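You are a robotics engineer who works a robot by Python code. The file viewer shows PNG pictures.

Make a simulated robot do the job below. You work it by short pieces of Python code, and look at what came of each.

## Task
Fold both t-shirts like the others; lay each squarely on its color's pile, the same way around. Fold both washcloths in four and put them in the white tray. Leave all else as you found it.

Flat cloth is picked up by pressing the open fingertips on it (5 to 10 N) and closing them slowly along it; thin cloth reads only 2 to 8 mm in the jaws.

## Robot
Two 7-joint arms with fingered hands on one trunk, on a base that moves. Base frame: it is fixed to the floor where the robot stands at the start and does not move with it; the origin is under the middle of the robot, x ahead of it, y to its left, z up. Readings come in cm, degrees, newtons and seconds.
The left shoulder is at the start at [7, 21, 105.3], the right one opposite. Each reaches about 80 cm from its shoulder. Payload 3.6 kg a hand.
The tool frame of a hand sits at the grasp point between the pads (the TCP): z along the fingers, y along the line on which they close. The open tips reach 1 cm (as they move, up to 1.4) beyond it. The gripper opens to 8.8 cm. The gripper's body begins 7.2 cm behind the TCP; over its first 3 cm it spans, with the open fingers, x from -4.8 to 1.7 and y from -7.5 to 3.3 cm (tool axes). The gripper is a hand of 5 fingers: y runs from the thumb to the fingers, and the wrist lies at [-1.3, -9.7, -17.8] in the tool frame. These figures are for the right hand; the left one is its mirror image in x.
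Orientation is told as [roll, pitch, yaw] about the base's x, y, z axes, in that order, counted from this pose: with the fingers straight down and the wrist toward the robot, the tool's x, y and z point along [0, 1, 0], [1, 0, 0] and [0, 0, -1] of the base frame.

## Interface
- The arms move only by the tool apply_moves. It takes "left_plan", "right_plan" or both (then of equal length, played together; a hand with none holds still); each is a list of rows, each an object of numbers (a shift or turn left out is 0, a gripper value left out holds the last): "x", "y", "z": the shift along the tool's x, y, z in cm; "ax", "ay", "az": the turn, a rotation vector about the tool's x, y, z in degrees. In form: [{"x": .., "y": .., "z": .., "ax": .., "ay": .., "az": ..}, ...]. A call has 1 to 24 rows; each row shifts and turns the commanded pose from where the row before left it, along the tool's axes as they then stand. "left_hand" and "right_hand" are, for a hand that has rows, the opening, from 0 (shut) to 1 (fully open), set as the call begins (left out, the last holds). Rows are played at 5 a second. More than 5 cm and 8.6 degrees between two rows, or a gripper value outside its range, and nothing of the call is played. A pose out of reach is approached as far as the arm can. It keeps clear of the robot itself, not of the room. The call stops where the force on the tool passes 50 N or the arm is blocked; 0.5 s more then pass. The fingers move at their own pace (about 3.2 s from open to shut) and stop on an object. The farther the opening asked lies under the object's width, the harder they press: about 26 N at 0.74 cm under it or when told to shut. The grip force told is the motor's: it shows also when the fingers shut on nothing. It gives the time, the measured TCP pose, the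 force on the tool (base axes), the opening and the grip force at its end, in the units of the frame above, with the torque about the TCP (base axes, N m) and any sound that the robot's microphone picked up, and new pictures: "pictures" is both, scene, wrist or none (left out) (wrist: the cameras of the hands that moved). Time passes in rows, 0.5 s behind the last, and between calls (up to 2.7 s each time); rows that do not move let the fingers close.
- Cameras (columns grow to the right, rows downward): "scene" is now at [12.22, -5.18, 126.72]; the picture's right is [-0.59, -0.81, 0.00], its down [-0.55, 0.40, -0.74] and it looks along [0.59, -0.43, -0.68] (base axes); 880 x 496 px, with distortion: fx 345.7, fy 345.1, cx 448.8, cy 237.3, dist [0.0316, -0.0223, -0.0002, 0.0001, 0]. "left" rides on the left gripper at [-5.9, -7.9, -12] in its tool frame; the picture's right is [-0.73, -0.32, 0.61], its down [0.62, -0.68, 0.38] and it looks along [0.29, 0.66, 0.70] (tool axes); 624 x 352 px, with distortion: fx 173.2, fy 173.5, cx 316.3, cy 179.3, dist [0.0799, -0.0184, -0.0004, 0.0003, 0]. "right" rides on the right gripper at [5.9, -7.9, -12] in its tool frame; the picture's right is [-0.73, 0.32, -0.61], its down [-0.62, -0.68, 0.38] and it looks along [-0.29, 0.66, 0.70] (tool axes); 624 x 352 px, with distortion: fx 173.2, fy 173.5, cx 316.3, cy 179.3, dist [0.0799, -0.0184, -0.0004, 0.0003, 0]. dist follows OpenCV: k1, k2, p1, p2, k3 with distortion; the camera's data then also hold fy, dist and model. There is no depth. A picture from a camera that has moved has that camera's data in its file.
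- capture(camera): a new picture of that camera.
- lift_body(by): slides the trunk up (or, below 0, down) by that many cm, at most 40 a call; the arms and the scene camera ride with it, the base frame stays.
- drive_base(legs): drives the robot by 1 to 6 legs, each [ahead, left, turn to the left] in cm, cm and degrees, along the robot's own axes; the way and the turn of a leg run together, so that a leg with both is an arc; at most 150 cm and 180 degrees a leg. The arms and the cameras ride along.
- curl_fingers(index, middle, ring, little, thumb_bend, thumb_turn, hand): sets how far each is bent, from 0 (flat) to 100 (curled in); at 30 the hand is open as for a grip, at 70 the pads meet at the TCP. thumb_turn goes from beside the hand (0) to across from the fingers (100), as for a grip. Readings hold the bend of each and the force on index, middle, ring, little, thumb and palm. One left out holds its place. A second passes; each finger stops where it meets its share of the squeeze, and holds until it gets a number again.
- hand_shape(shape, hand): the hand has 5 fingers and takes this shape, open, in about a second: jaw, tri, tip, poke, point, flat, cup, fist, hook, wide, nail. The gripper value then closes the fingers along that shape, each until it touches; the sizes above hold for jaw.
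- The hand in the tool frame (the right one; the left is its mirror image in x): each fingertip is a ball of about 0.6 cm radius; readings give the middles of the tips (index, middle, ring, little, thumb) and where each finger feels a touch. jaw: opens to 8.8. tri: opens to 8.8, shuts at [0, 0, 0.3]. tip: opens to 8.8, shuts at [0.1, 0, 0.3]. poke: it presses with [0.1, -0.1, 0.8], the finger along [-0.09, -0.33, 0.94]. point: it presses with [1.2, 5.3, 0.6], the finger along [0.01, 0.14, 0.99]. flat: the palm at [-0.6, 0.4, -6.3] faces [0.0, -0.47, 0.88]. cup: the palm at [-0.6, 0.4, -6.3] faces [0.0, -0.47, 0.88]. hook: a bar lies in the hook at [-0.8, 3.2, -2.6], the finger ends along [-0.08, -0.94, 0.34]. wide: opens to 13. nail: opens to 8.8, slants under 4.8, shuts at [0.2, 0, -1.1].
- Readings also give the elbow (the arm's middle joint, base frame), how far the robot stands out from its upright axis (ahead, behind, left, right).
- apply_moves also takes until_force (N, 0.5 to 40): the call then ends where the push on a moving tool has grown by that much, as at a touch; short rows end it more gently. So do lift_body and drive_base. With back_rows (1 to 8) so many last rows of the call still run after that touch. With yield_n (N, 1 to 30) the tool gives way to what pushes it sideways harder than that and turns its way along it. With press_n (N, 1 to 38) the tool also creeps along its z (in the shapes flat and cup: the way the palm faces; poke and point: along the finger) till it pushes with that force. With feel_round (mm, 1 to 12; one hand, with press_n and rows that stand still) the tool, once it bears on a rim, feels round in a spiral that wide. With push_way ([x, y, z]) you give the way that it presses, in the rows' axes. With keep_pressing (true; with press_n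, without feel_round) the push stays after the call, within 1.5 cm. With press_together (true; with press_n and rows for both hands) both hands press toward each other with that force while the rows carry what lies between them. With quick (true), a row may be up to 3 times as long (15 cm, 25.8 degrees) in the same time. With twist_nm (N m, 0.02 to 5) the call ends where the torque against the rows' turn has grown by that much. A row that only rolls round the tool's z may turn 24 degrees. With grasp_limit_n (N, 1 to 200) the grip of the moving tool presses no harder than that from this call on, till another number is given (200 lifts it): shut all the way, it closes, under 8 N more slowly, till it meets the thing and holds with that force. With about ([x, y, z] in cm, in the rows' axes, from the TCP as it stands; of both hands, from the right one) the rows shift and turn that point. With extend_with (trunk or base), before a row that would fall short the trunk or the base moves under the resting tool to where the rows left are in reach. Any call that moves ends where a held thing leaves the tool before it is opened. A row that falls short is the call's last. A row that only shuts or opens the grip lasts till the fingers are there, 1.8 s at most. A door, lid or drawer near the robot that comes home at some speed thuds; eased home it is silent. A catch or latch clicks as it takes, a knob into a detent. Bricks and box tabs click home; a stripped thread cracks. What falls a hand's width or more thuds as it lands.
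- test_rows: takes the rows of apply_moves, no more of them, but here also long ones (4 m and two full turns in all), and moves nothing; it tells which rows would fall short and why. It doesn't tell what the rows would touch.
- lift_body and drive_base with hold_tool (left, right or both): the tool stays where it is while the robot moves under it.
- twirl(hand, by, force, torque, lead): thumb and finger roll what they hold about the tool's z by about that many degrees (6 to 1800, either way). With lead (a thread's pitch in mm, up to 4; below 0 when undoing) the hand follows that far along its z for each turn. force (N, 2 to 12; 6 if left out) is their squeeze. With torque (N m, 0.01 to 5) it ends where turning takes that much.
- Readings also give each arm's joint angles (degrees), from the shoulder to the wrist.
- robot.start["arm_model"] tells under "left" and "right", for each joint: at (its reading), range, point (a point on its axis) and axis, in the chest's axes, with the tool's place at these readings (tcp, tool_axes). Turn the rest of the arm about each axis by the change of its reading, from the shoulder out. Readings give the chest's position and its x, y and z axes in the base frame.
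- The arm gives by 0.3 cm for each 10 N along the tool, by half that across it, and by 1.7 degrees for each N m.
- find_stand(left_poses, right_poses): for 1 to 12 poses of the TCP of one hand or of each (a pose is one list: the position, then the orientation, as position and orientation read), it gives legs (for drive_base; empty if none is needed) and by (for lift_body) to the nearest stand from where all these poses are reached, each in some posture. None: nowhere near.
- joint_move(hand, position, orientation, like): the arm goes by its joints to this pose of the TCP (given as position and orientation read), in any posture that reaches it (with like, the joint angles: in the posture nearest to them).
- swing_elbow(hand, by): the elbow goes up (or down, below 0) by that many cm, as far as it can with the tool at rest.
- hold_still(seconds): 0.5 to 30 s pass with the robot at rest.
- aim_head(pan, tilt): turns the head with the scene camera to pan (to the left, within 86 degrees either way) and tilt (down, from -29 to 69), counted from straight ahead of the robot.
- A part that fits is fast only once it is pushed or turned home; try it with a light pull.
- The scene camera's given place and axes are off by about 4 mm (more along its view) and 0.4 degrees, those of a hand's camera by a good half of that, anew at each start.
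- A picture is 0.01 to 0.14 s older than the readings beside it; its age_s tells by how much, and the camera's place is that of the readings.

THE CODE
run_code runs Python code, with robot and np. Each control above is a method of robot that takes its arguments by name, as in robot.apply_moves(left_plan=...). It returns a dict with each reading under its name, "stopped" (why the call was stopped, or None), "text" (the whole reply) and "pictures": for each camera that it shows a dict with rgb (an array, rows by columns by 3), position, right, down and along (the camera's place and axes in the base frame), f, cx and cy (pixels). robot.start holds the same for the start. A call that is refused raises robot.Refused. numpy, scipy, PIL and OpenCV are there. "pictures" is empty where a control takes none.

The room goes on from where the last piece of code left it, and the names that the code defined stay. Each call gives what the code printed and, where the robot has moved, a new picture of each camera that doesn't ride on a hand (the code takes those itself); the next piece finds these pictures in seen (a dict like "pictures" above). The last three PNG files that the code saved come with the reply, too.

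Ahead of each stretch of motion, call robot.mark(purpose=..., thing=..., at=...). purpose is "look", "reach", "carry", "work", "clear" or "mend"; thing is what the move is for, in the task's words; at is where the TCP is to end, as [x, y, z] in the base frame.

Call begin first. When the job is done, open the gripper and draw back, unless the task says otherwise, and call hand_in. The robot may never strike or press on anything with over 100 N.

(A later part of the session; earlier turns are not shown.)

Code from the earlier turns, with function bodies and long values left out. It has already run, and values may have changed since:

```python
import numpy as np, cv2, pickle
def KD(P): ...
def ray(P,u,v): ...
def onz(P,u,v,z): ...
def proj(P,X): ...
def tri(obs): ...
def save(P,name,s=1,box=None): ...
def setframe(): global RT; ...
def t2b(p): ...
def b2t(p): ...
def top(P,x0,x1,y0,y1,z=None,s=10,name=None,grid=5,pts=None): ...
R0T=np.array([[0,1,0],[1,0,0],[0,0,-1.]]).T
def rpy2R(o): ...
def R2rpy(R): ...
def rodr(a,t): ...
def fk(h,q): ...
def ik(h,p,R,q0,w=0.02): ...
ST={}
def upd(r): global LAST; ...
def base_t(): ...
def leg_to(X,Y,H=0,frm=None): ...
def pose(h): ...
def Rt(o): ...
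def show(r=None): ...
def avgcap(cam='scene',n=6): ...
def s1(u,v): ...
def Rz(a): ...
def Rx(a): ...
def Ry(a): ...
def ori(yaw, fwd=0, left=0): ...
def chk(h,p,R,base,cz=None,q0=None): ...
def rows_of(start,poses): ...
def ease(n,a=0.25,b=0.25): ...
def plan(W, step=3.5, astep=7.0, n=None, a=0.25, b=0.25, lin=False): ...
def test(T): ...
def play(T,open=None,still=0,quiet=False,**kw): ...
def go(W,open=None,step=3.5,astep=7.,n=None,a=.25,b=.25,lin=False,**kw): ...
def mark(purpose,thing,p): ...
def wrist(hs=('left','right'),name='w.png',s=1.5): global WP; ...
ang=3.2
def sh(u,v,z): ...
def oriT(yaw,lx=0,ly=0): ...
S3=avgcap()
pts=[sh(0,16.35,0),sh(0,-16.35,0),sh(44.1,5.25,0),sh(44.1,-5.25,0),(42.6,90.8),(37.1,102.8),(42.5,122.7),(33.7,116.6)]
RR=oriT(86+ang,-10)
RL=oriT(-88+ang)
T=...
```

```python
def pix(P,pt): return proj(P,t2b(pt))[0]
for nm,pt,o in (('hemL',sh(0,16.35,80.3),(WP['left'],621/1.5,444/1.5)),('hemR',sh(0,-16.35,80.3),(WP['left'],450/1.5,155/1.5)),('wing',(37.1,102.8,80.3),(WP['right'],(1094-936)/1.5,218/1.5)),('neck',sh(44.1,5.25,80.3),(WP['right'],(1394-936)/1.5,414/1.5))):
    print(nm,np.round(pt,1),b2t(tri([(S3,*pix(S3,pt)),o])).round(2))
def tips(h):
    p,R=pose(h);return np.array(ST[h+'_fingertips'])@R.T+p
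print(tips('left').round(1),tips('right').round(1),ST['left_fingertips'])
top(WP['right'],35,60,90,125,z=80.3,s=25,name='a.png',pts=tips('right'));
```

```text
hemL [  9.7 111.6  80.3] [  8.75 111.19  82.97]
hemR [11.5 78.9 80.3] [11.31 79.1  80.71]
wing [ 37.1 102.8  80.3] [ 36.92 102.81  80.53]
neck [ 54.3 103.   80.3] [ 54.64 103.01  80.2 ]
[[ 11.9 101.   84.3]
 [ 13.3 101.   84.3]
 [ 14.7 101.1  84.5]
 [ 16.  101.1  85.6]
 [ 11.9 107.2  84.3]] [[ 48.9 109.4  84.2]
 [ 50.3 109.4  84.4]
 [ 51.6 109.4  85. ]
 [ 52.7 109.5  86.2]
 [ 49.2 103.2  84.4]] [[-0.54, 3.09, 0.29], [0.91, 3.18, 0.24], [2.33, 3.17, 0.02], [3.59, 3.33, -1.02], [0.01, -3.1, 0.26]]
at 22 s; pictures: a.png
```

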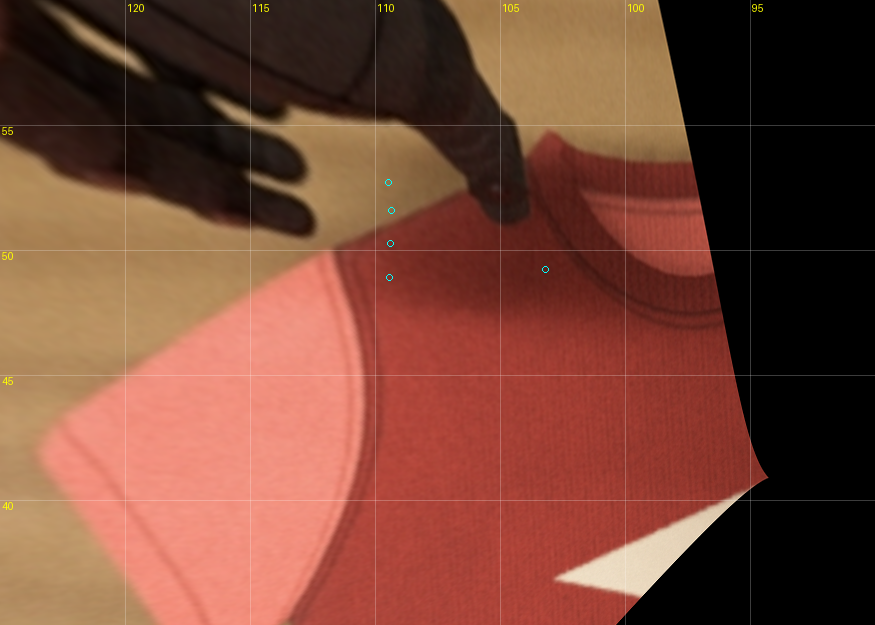

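```python
def down(hs,d,f=4,n=None):
    n=n or int(np.ceil(d/0.5))
    return go({h:[pose(h)[0]-[0,0,d]] for h in hs},n=n,a=0,b=0,until_force=f)
def hold(hs,n,open=None,**kw):
    A={h+'_plan':[{'x':0.}]*n for h in hs}
    if open is not None:
        for h in hs: A[h+'_hand']=float(np.clip((open[h] if isinstance(open,dict) else open)/8.8,0,1))
    r=upd(robot.apply_moves(**A,**kw));show();return r
B=('left','right')
down(B,4.5)
hold(B,4,press_n=7);
```

```text
t 24.3 stopped stopped in row 9 (left hand): the force on the tool changed by as much as was asked; the commanded pose now lies on the row's line, as far along as the tool got base [-21.  101.3  19.8] chest z 118.28
  left [ 12.07 104.07  81.14] [  0.    0.1 -85. ] F [-0.2  0.   2.4] open 4.93 gf 0.1 ff [0.0, 0.0, 0.0, 0.0, 0.0, 0.0] q [102, -1, -141, 108, 58, -1, 28]
  right [ 49.25 106.23  81.18] [-10.   -0.2  89.2] F [-0.2  0.1  0.9] open 4.97 gf 0.1 ff [0.0, 0.0, 0.1, 0.1, 0.0, 0.0] q [71, 22, -89, 32, 122, -49, -81]
   ["left joints allow a turn about the tool's z of: [0.0, -70.0]", "right joints allow a turn about the tool's z of: [20.0, 0.0]", "stopped in row 9 (left hand): the force on the tool changed by as much as was asked; the commanded pose now lies on the row's line, as far along as the tool got"]
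t 25.4 stopped None base [-21.  101.3  19.8] chest z 118.31
  left [ 12.05 104.08  81.1 ] [  0.2   0.  -84.9] F [ 0.2 -0.   5.6] open 4.93 gf 0.1 ff [0.0, 0.1, 0.0, 0.0, 0.0, 0.0] q [101, -1, -141, 107, 58, -1, 28]
  right [ 49.23 106.26  81.09] [-10.1  -0.4  89.2] F [-0.3 -0.7  8.1] open 4.97 gf 0.1 ff [0.1, 0.0, 0.0, 0.0, 0.1, 0.0] q [70, 21, -88, 30, 122, -49, -82]
   ["left joints allow a turn about the tool's z of: [0.0, -70.0]", "right joints allow a turn about the tool's z of: [20.0, 0.0]"]
at 25 s; pictures: scene
```

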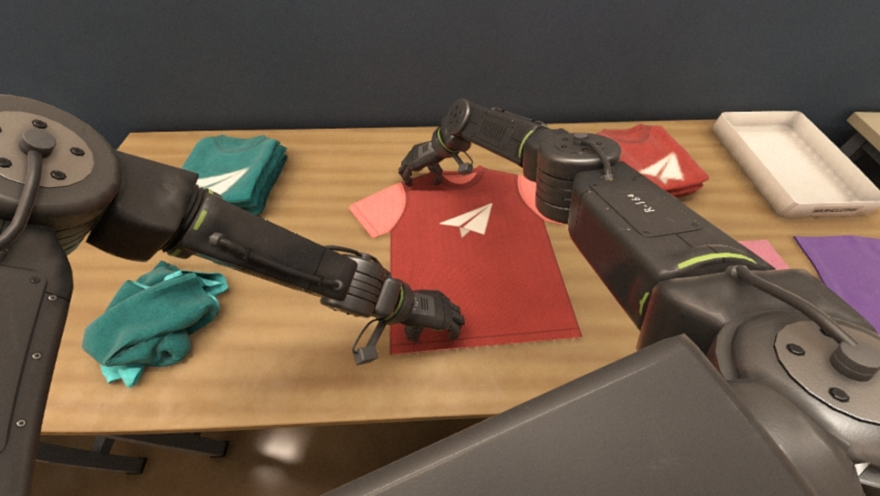

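```python
mark("work","red t-shirt, fold left side behind",sh(2,8.7,81.5))
hold(B,10,open=0,press_n=7);wrist()
```

```text
t 30.2 stopped None base [-21.  101.3  19.8] chest z 118.3
  left [ 12.02 104.14  81.18] [  0.1   0.2 -84.9] F [0.5 1.5 7.1] open 0.0 gf 25.9 ff [0.0, 0.0, 0.0, 0.0, 0.0, 0.0] q [102, -1, -141, 108, 58, -1, 28]
  right [ 49.27 106.26  81.21] [-10.2  -0.3  89.2] F [0.7 0.4 7.4] open 0.0 gf 26.0 ff [0.0, 0.0, 0.0, 0.0, 0.0, 0.1] q [70, 21, -88, 31, 122, -49, -82]
   ["left joints allow a turn about the tool's z of: [0.0, -70.0]", "right joints allow a turn about the tool's z of: [20.0, 0.0]"]
at 30 s; pictures: scene, w.png
```

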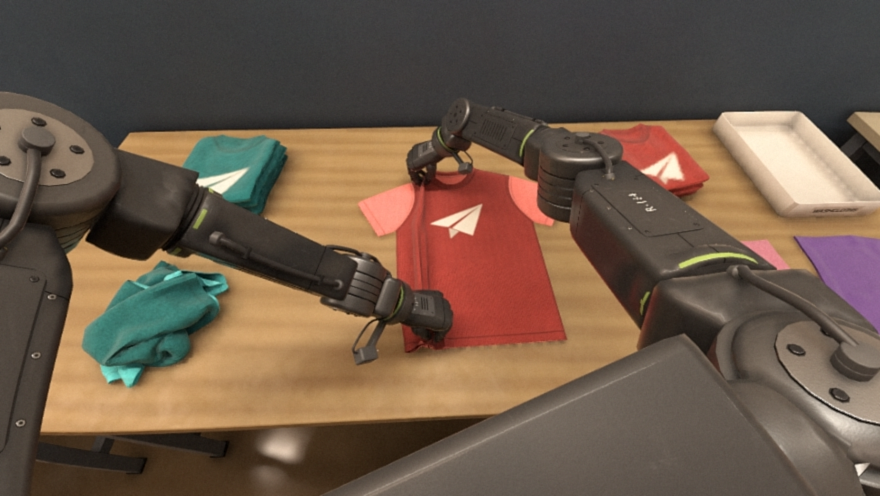

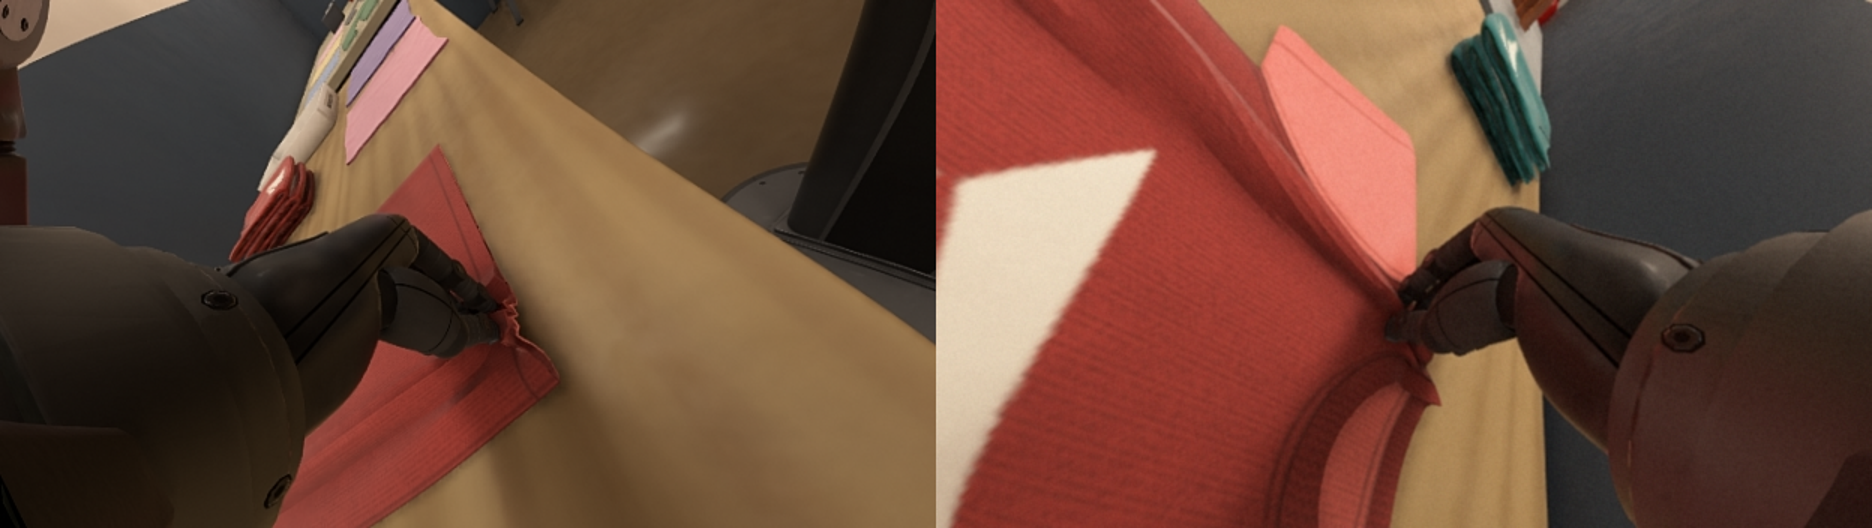

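```python
T=plan({'right':[sh(39.3,7.7,84.5),sh(39.5,-4.5,97.5)],'left':[sh(1.9,7.7,84.5),sh(1.7,-4.5,97.5)]},step=2.5)
test(T);play(T);wrist();save(avgcap(),'s.png',3,(280,80,640,400))
```

```text
11 rows: every row is in reach
left fingertips at the last pose, as now bent (base frame): [[106.3, 53.1, 96.9], [108.0, 52.8, 97.0], [109.2, 52.7, 97.3], [110.4, 52.1, 98.3], [107.4, 54.1, 97.0]]
right fingertips at the last pose, as now bent (base frame): [[141.8, 39.9, 96.7], [143.0, 38.8, 96.9], [144.0, 37.9, 97.5], [144.9, 37.5, 98.8], [141.6, 38.3, 96.8]]
t 35.7 stopped None base [-21.  101.3  19.8] chest z 118.26
  left [12.6  90.87 97.26] [  0.    0.2 -84.9] F [ 0.8 -0.1 -0.5] open 0.0 gf 25.8 ff [0.1, 0.1, 0.1, 0.1, 0.0, 0.0] q [84, -2, -91, 105, 82, -54, 3]
  right [50.22 92.96 97.24] [-10.   -0.2  89.2] F [-0.9 -0.1 -0.4] open 0.0 gf 26.5 ff [0.0, 0.0, 0.1, 0.0, 0.0, 0.1] q [87, 48, -90, 57, 120, -62, -72]
   ["left joints allow a turn about the tool's z of: [70.0, -80.0]", "right joints allow a turn about the tool's z of: [40.0, -20.0]"]
at 36 s; pictures: scene, w.png, s.png
```

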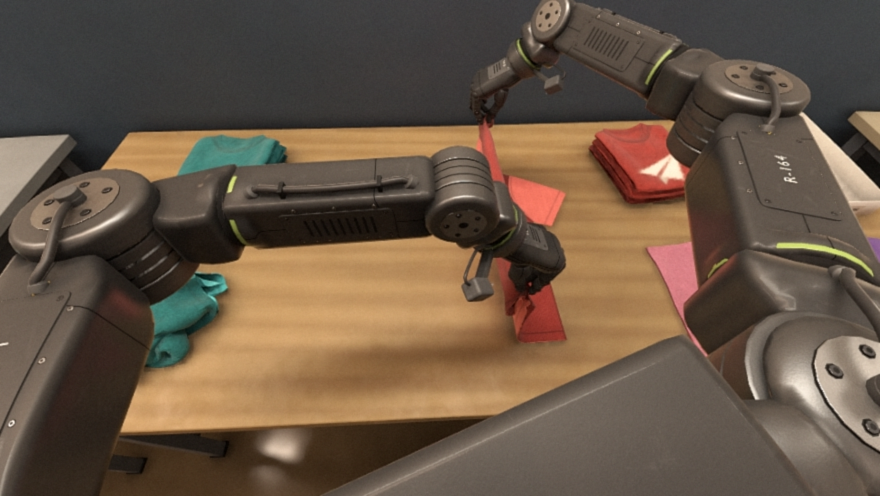

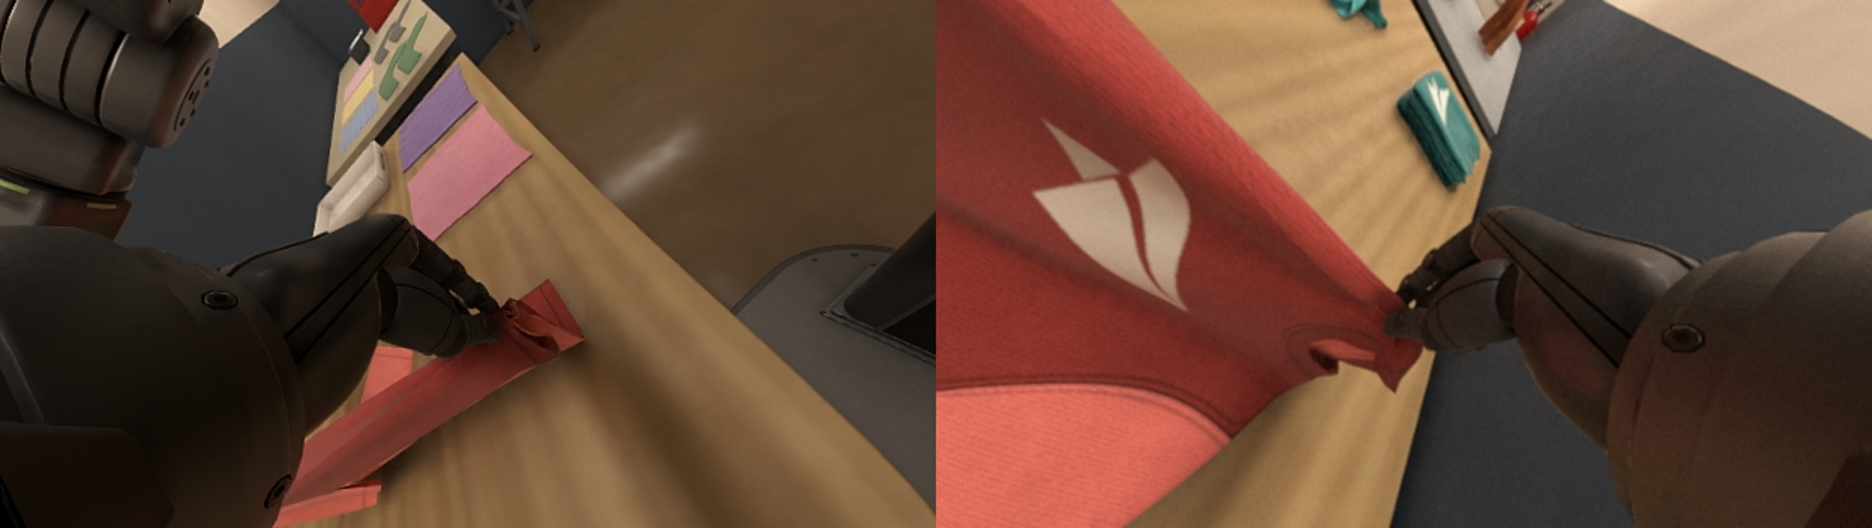

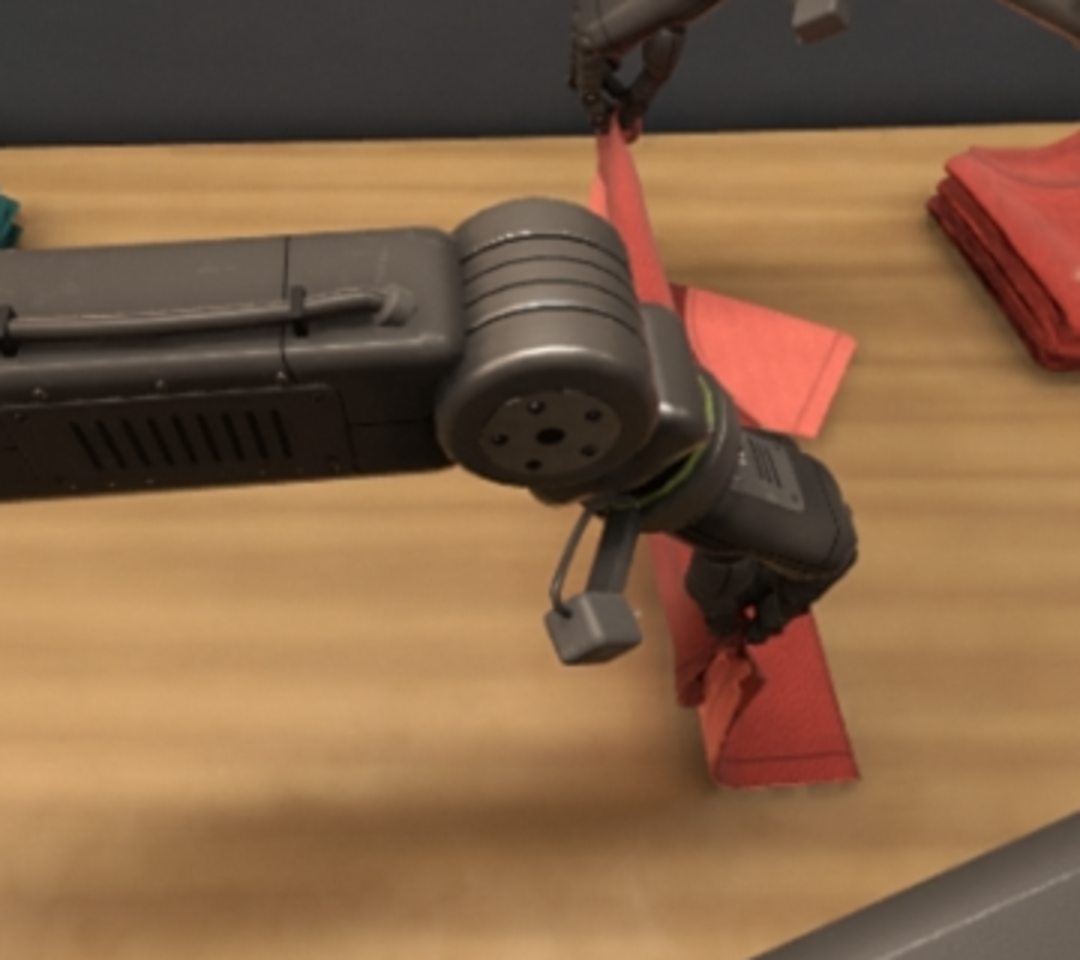

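```python
T=plan({'right':[sh(39.5,1.5,92.5),sh(39.5,7.3,86),sh(39.5,12,81.7)],'left':[sh(1.7,1.5,92.5),sh(1.7,7.3,86),sh(1.7,12,81.7)]},step=2.0)
test(T);play(T);wrist();save(avgcap(),'s.png',3,(280,80,640,400))
```

```text
14 rows: every row is in reach
left fingertips at the last pose, as now bent (base frame): [[112.5, 68.4, 81.3], [114.2, 68.1, 81.4], [115.4, 67.9, 81.7], [116.6, 67.4, 82.7], [113.6, 69.3, 81.4]]
right fingertips at the last pose, as now bent (base frame): [[148.1, 55.1, 81.1], [149.4, 54.1, 81.2], [150.2, 53.0, 82.0], [151.2, 52.7, 83.2], [147.9, 53.7, 81.3]]
t 39.7 stopped None base [-21.  101.3  19.8] chest z 118.42
  left [ 11.63 107.37  81.69] [  0.1   0.1 -84.9] F [1.8 0.2 0.3] open 0.0 gf 26.1 ff [0.0, 0.0, 0.0, 0.0, 0.0, 0.1] q [70, 26, -104, 111, 77, -40, -22]
  right [ 49.52 109.47  81.62] [-9.9 -0.2 89.2] F [-1.3 -0.3  1. ] open 0.0 gf 26.1 ff [0.1, 0.0, 0.0, 0.1, 0.0, 0.0] q [71, 10, -81, 13, 118, -54, -87]
   ["left joints allow a turn about the tool's z of: [150.0, -70.0]", "right joints allow a turn about the tool's z of: [0.0, 0.0]"]
at 40 s; pictures: scene, w.png, s.png
```

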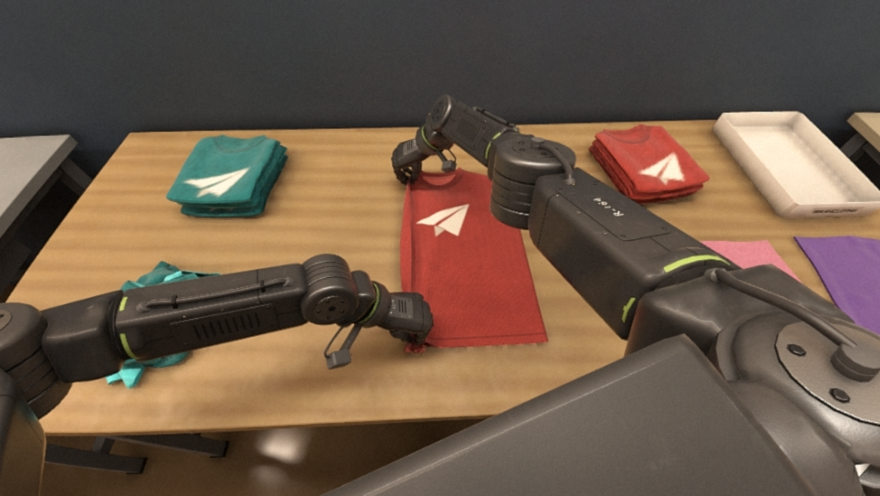

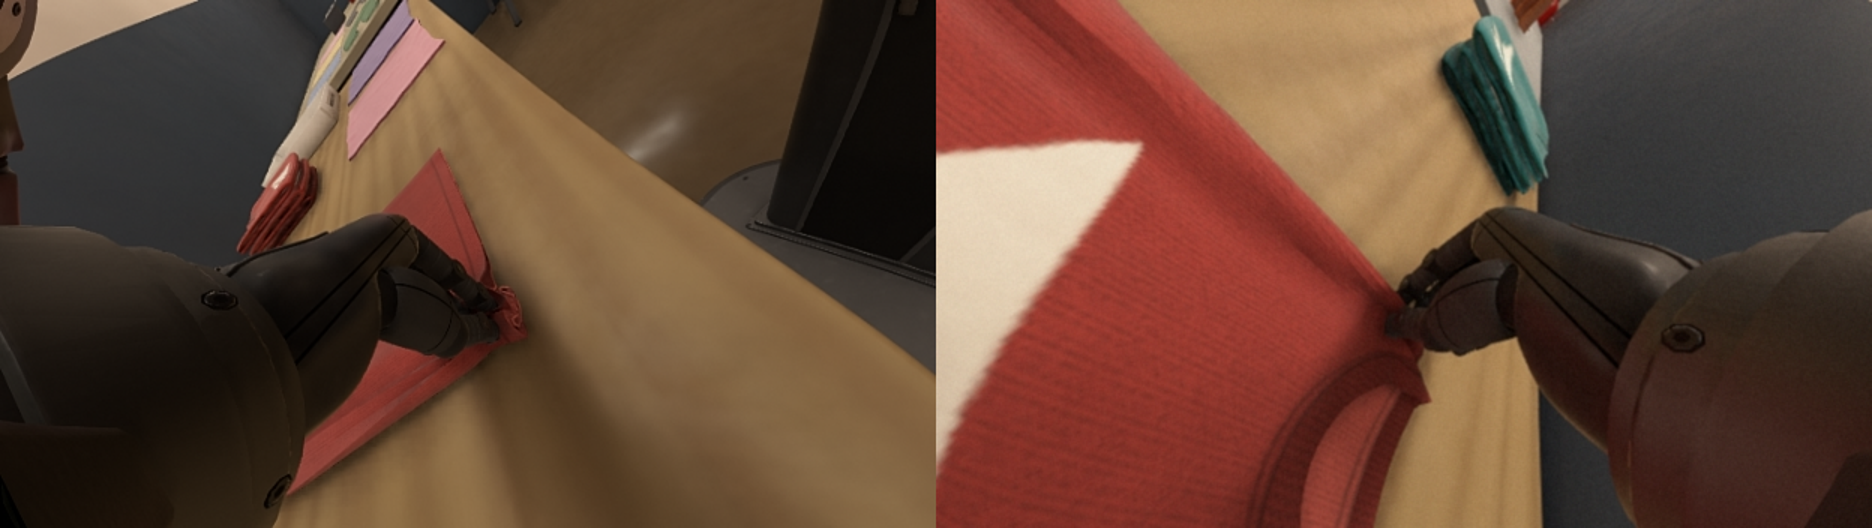

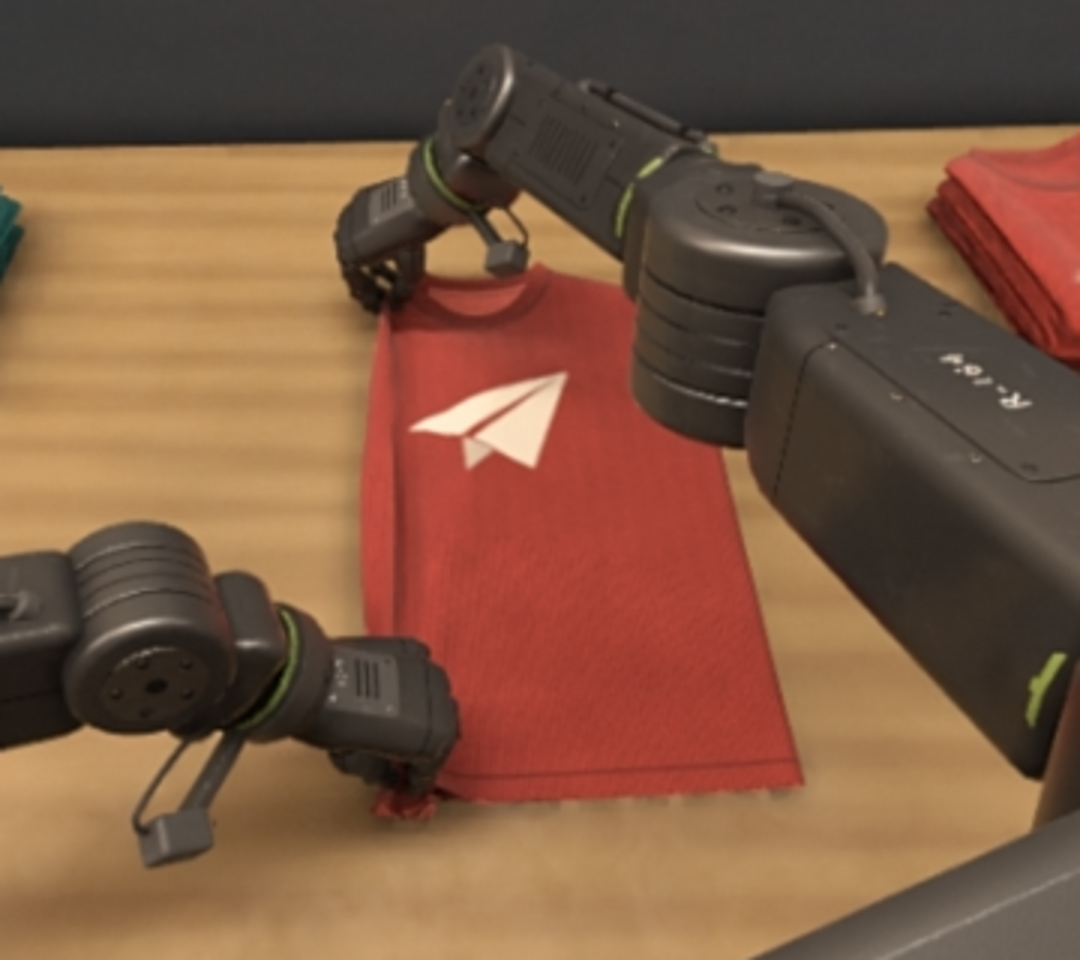

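```python
mark("clear","red t-shirt",sh(2,-3,87))
hold(B,5,open=4.0)
go({'right':[sh(39.3,11.6,86),sh(39,5,88.5),sh(39,-3.5,87)],'left':[sh(1.7,11.6,86),sh(1.8,5,88.5),sh(2,-3.5,87)]},step=3)
wrist();S=avgcap();top(S,0,60,68,128,z=80.3,s=16,name='b.png');
```

```text
t 41.9 stopped None base [-21.  101.3  19.8] chest z 118.41
  left [ 11.61 107.38  81.67] [  0.1   0.1 -84.9] F [-0.1  0.   0. ] open 4.01 gf 0.1 ff [0.0, 0.0, 0.0, 0.0, 0.1, 0.0] q [70, 26, -104, 111, 77, -41, -21]
  right [ 49.54 109.46  81.58] [-10.   -0.1  89.2] F [ 0.  -0.1  0. ] open 3.94 gf 0.1 ff [0.0, 0.0, 0.0, 0.1, 0.0, 0.1] q [71, 10, -81, 13, 118, -54, -87]
   ["left joints allow a turn about the tool's z of: [150.0, -70.0]", "right joints allow a turn about the tool's z of: [0.0, 0.0]"]
t 44.2 stopped None base [-21.  101.3  19.8] chest z 118.33
  left [12.88 91.78 87.02] [  0.    0.3 -84.9] F [-0.2  0.6  0.3] open 4.01 gf 0.1 ff [0.0, 0.1, 0.1, 0.0, 0.0, 0.1] q [73, -1, -100, 100, 72, -47, -2]
  right [49.65 93.85 87.08] [-10.   -0.2  89.2] F [ 0.2  0.5 -0.2] open 3.94 gf 0.1 ff [0.1, 0.0, 0.1, 0.0, 0.0, 0.0] q [75, 44, -88, 52, 121, -54, -80]
   ["left joints allow a turn about the tool's z of: [70.0, -80.0]", "right joints allow a turn about the tool's z of: [30.0, -20.0]"]
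at 44 s; pictures: scene, w.png, b.png
```

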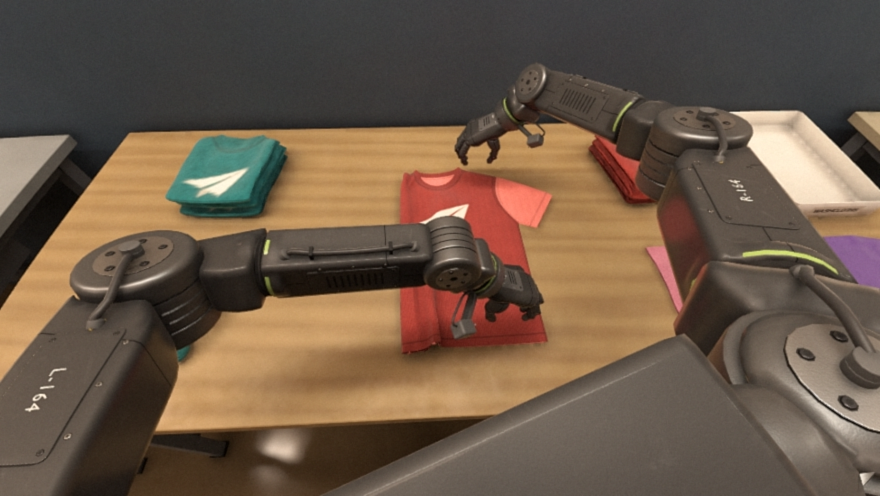

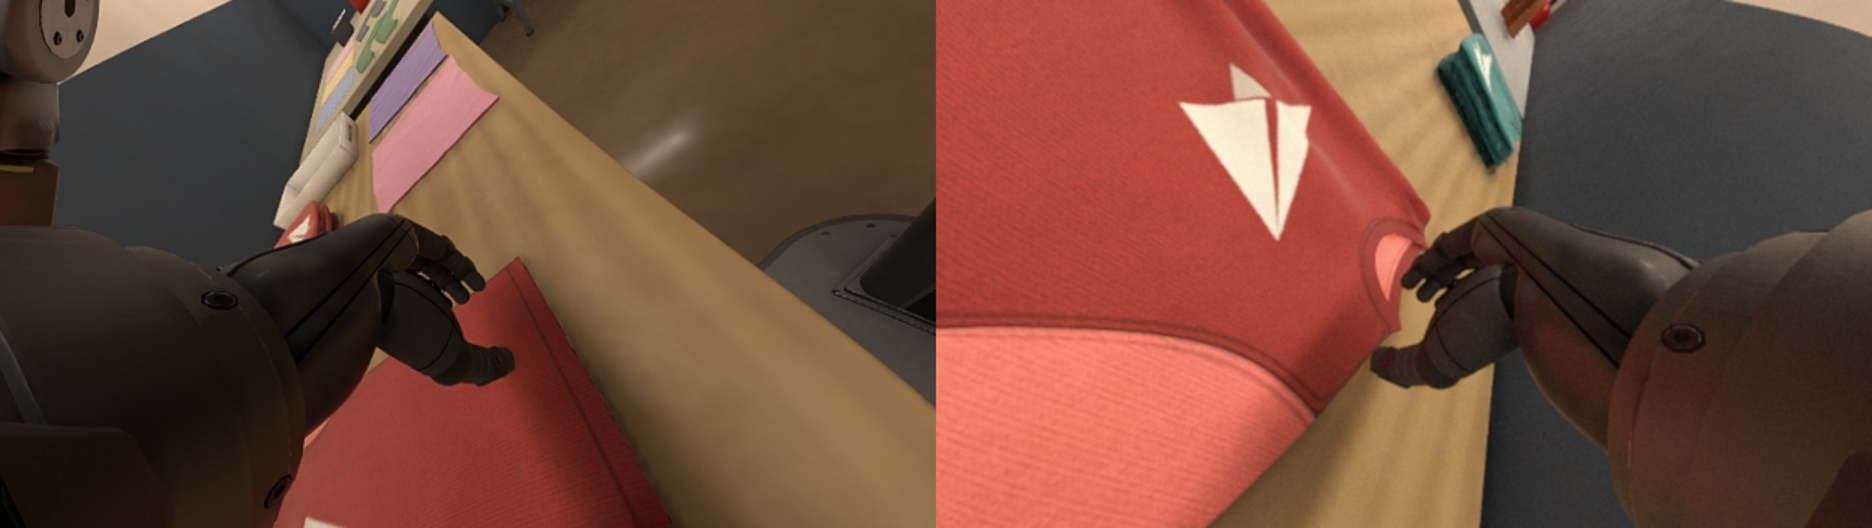

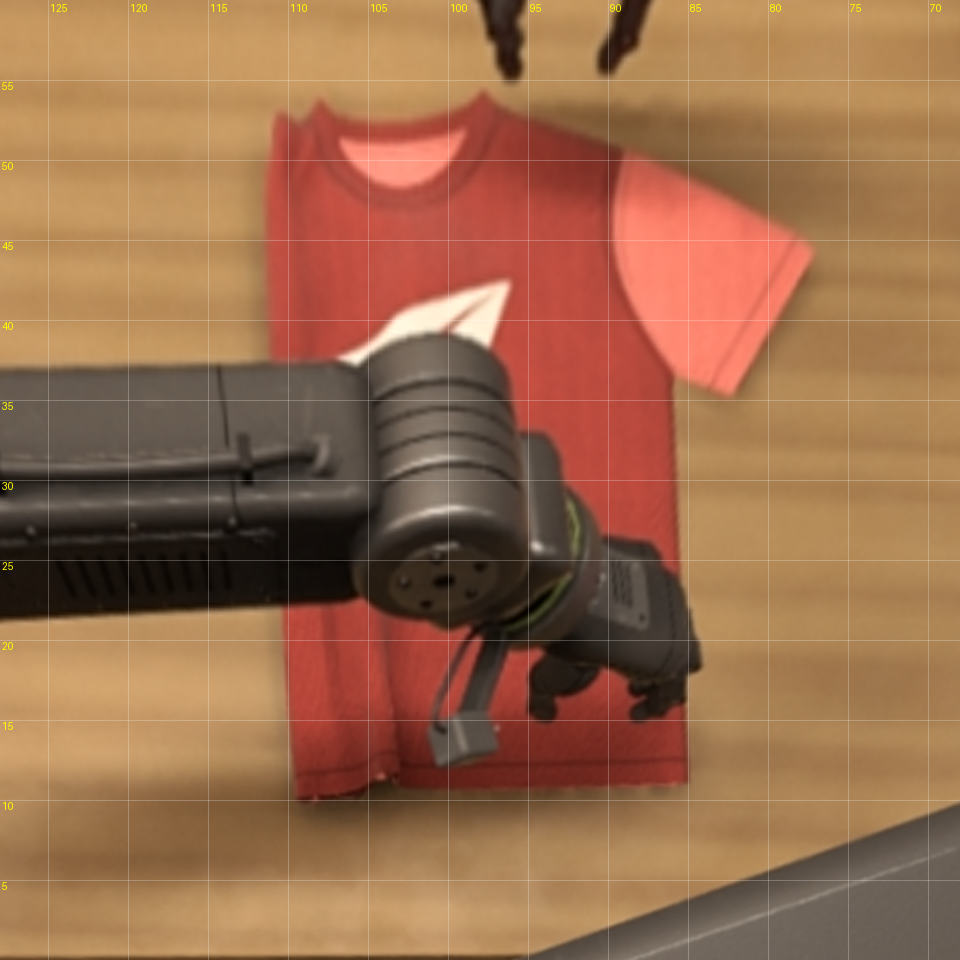

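```python
def pinch(hs,f=7,n1=4,n2=8):
    hold(hs,n1,press_n=f); return hold(hs,n2,open=0,press_n=f)
mark("reach","red t-shirt, right fold line",(12.9,92.4,81.3))
RR2=oriT(89,-10);RL2=oriT(-87)
go({'right':[((49.4,93.9,81.5),RR2)],'left':[((12.7,92.4,81.5),RL2)]},step=2,quiet=True)
mark("work","red t-shirt, fold right side behind",(12.9,89,81.6))
pinch(B)
T=plan({'right':[(49.5,94.7,84.5),(49.3,105.5,97)],'left':[(12.6,93.2,84.5),(12.1,104,97)]},step=2.5)
test(T);play(T);wrist();save(avgcap(),'s.png',3,(280,80,640,400))
```

```text
t 46.7 stopped None base [-21.  101.3  19.8] chest z 118.39
  left [12.65 92.35 81.15] [  0.3  -0.2 -86.7] F [ 0.6 -0.1  7.2] open 4.03 gf 0.0 ff [0.0, 0.0, 0.1, 0.0, 0.0, 0.1] q [67, -1, -105, 94, 71, -41, -9]
  right [49.4  93.92 81.14] [-10.   -0.5  89.2] F [-1.3 -0.2  7.1] open 3.96 gf 0.1 ff [0.0, 0.1, 0.0, 0.0, 0.1, 0.0] q [67, 38, -84, 41, 123, -53, -89]
   ["left joints allow a turn about the tool's z of: [70.0, -70.0]", "right joints allow a turn about the tool's z of: [30.0, -10.0]"]
t 51.0 stopped None base [-21.  101.3  19.8] chest z 118.38
  left [12.68 92.33 81.23] [  0.3  -0.3 -86.8] F [-0.4  0.9  8.7] open 0.0 gf 26.3 ff [0.0, 0.0, 0.0, 0.1, 0.0, 0.1] q [68, -1, -105, 94, 71, -42, -9]
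  right [49.42 93.89 81.09] [-10.    0.1  89.2] F [-0.2  0.2  3.9] open 0.0 gf 25.7 ff [0.0, 0.0, 0.0, 0.0, 0.0, 0.0] q [67, 38, -84, 41, 123, -53, -88]
   ["left joints allow a turn about the tool's z of: [70.0, -70.0]", "right joints allow a turn about the tool's z of: [30.0, -10.0]"]
Traceback (most recent call last):
  File "code22", line 9, in <module>
    T=plan({'right':[(49.5,94.7,84.5),(49.3,105.5,97)],'left':[(12.6,93.2,84.5),(12.1,104,97)]},step=2.5)
  File "code10", line 35, in plan
    pp,RR=x if isinstance(x,tuple) else (x,None)
    ^^^^^
ValueError: too many values to unpack (expected 2)
at 51 s; pictures: scene
```

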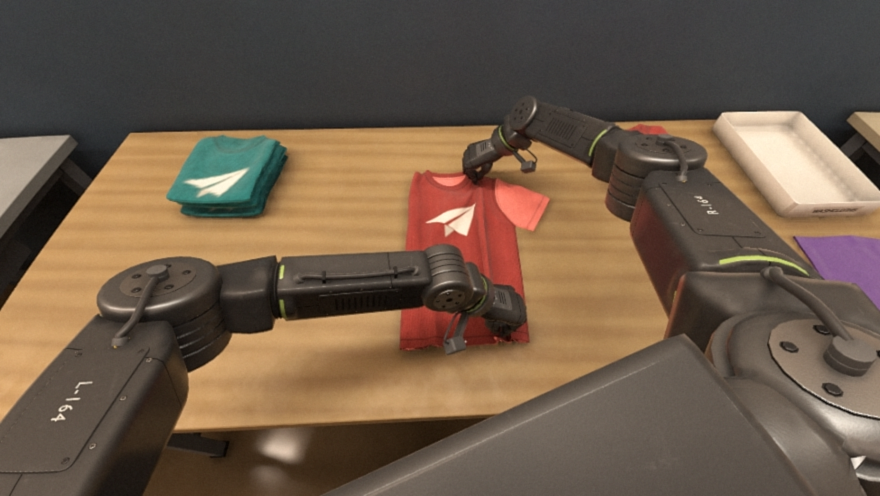

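```python
_plan=plan
def plan(W,*a,**k):
    W={h:[(x if (isinstance(x,tuple) and len(x)==2) else np.array(x,float)) for x in w] for h,w in W.items()}
    return _plan(W,*a,**k)
T=plan({'right':[(49.5,94.9,84.3),(49.3,106.5,96)],'left':[(12.6,93.4,84.3),(12.1,105,96)]},step=2.5)
test(T);play(T);wrist();save(avgcap(),'s.png',3,(280,80,640,400))
```

```text
10 rows: every row is in reach
left fingertips at the last pose, as now bent (base frame): [[112.2, 66.4, 95.4], [113.4, 65.8, 95.3], [114.9, 65.6, 95.7], [116.1, 65.0, 96.8], [113.1, 67.0, 95.4]]
right fingertips at the last pose, as now bent (base frame): [[146.5, 51.8, 95.5], [147.7, 51.1, 95.6], [148.9, 50.5, 96.2], [150.0, 50.2, 97.4], [147.2, 52.0, 95.8]]
t 55.5 stopped None base [-21.  101.3  19.8] chest z 118.33
  left [ 12.21 105.11  95.7 ] [  0.2  -0.2 -86.8] F [ 0.  -0.3 -0.7] open 0.0 gf 25.8 ff [0.0, 0.0, 0.0, 0.1, 0.0, 0.1] q [83, 24, -92, 119, 90, -52, -15]
  right [ 49.36 106.48  95.88] [-10.    0.1  89.2] F [ 0.1 -0.  -0.1] open 0.0 gf 2.9 ff [0.0, 0.0, 0.0, 0.0, 0.0, 0.0] q [86, 32, -90, 53, 114, -56, -61]
   ["left joints allow a turn about the tool's z of: [110.0, -140.0]", "right joints allow a turn about the tool's z of: [30.0, -20.0]"]
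at 56 s; pictures: scene, w.png, s.png
```

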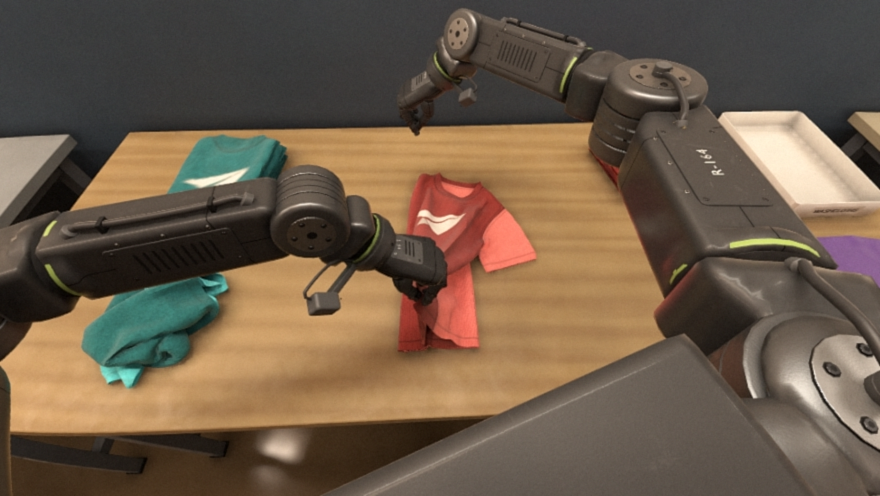

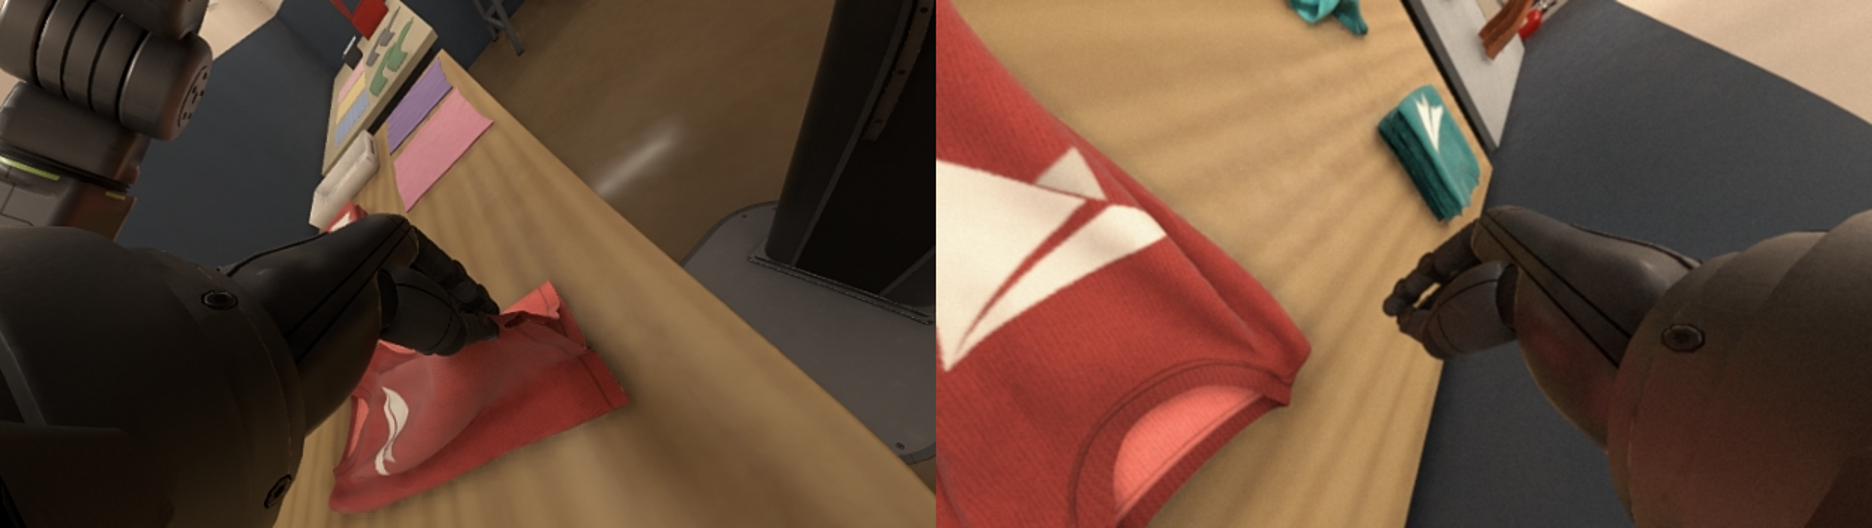

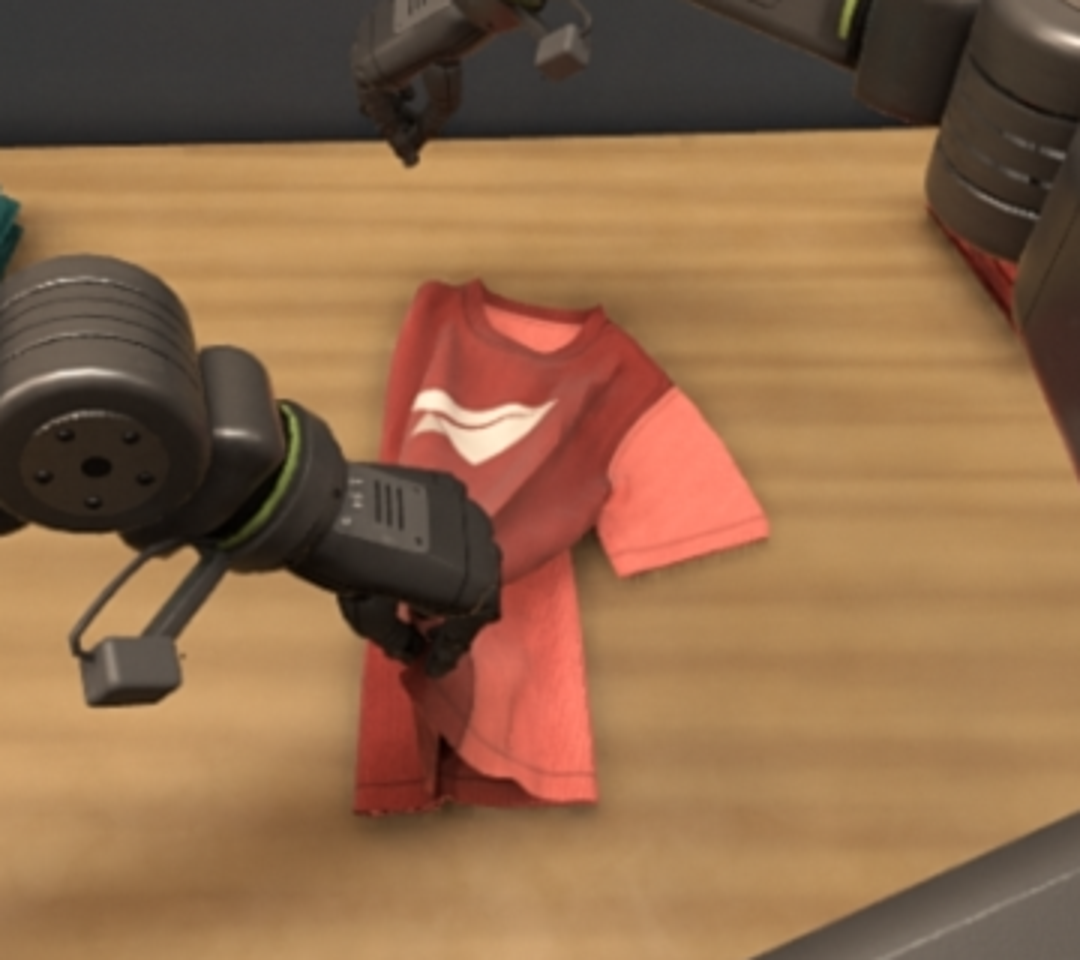

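```python
S=avgcap(n=10);top(S,5,58,78,118,z=80.3,s=24,name='a.png');save(S,'s.png',8,(385,260,505,365))
save(avgcap('left',8),'w.png',6,(200,150,440,350))
print(ST['right_fingertips'],ST['left_fingertips'],ST['right_bend'],ST['left_bend'])
```

```text
[[0.82, 0.22, 0.28], [-0.98, 0.07, 0.34], [-2.28, 0.22, -0.01], [-3.63, 0.37, -1.02], [-0.09, 0.17, -0.1]] [[-0.52, 0.3, 0.29], [0.74, 0.32, 0.45], [2.32, -0.09, -0.02], [3.64, -0.02, -1.05], [0.0, -0.75, 0.36]] [71.0, 72.0, 71.0, 71.0, 74.0, 100.0] [70.0, 71.0, 72.0, 72.0, 70.0, 100.0]
at 56 s; pictures: a.png, s.png, w.png
```

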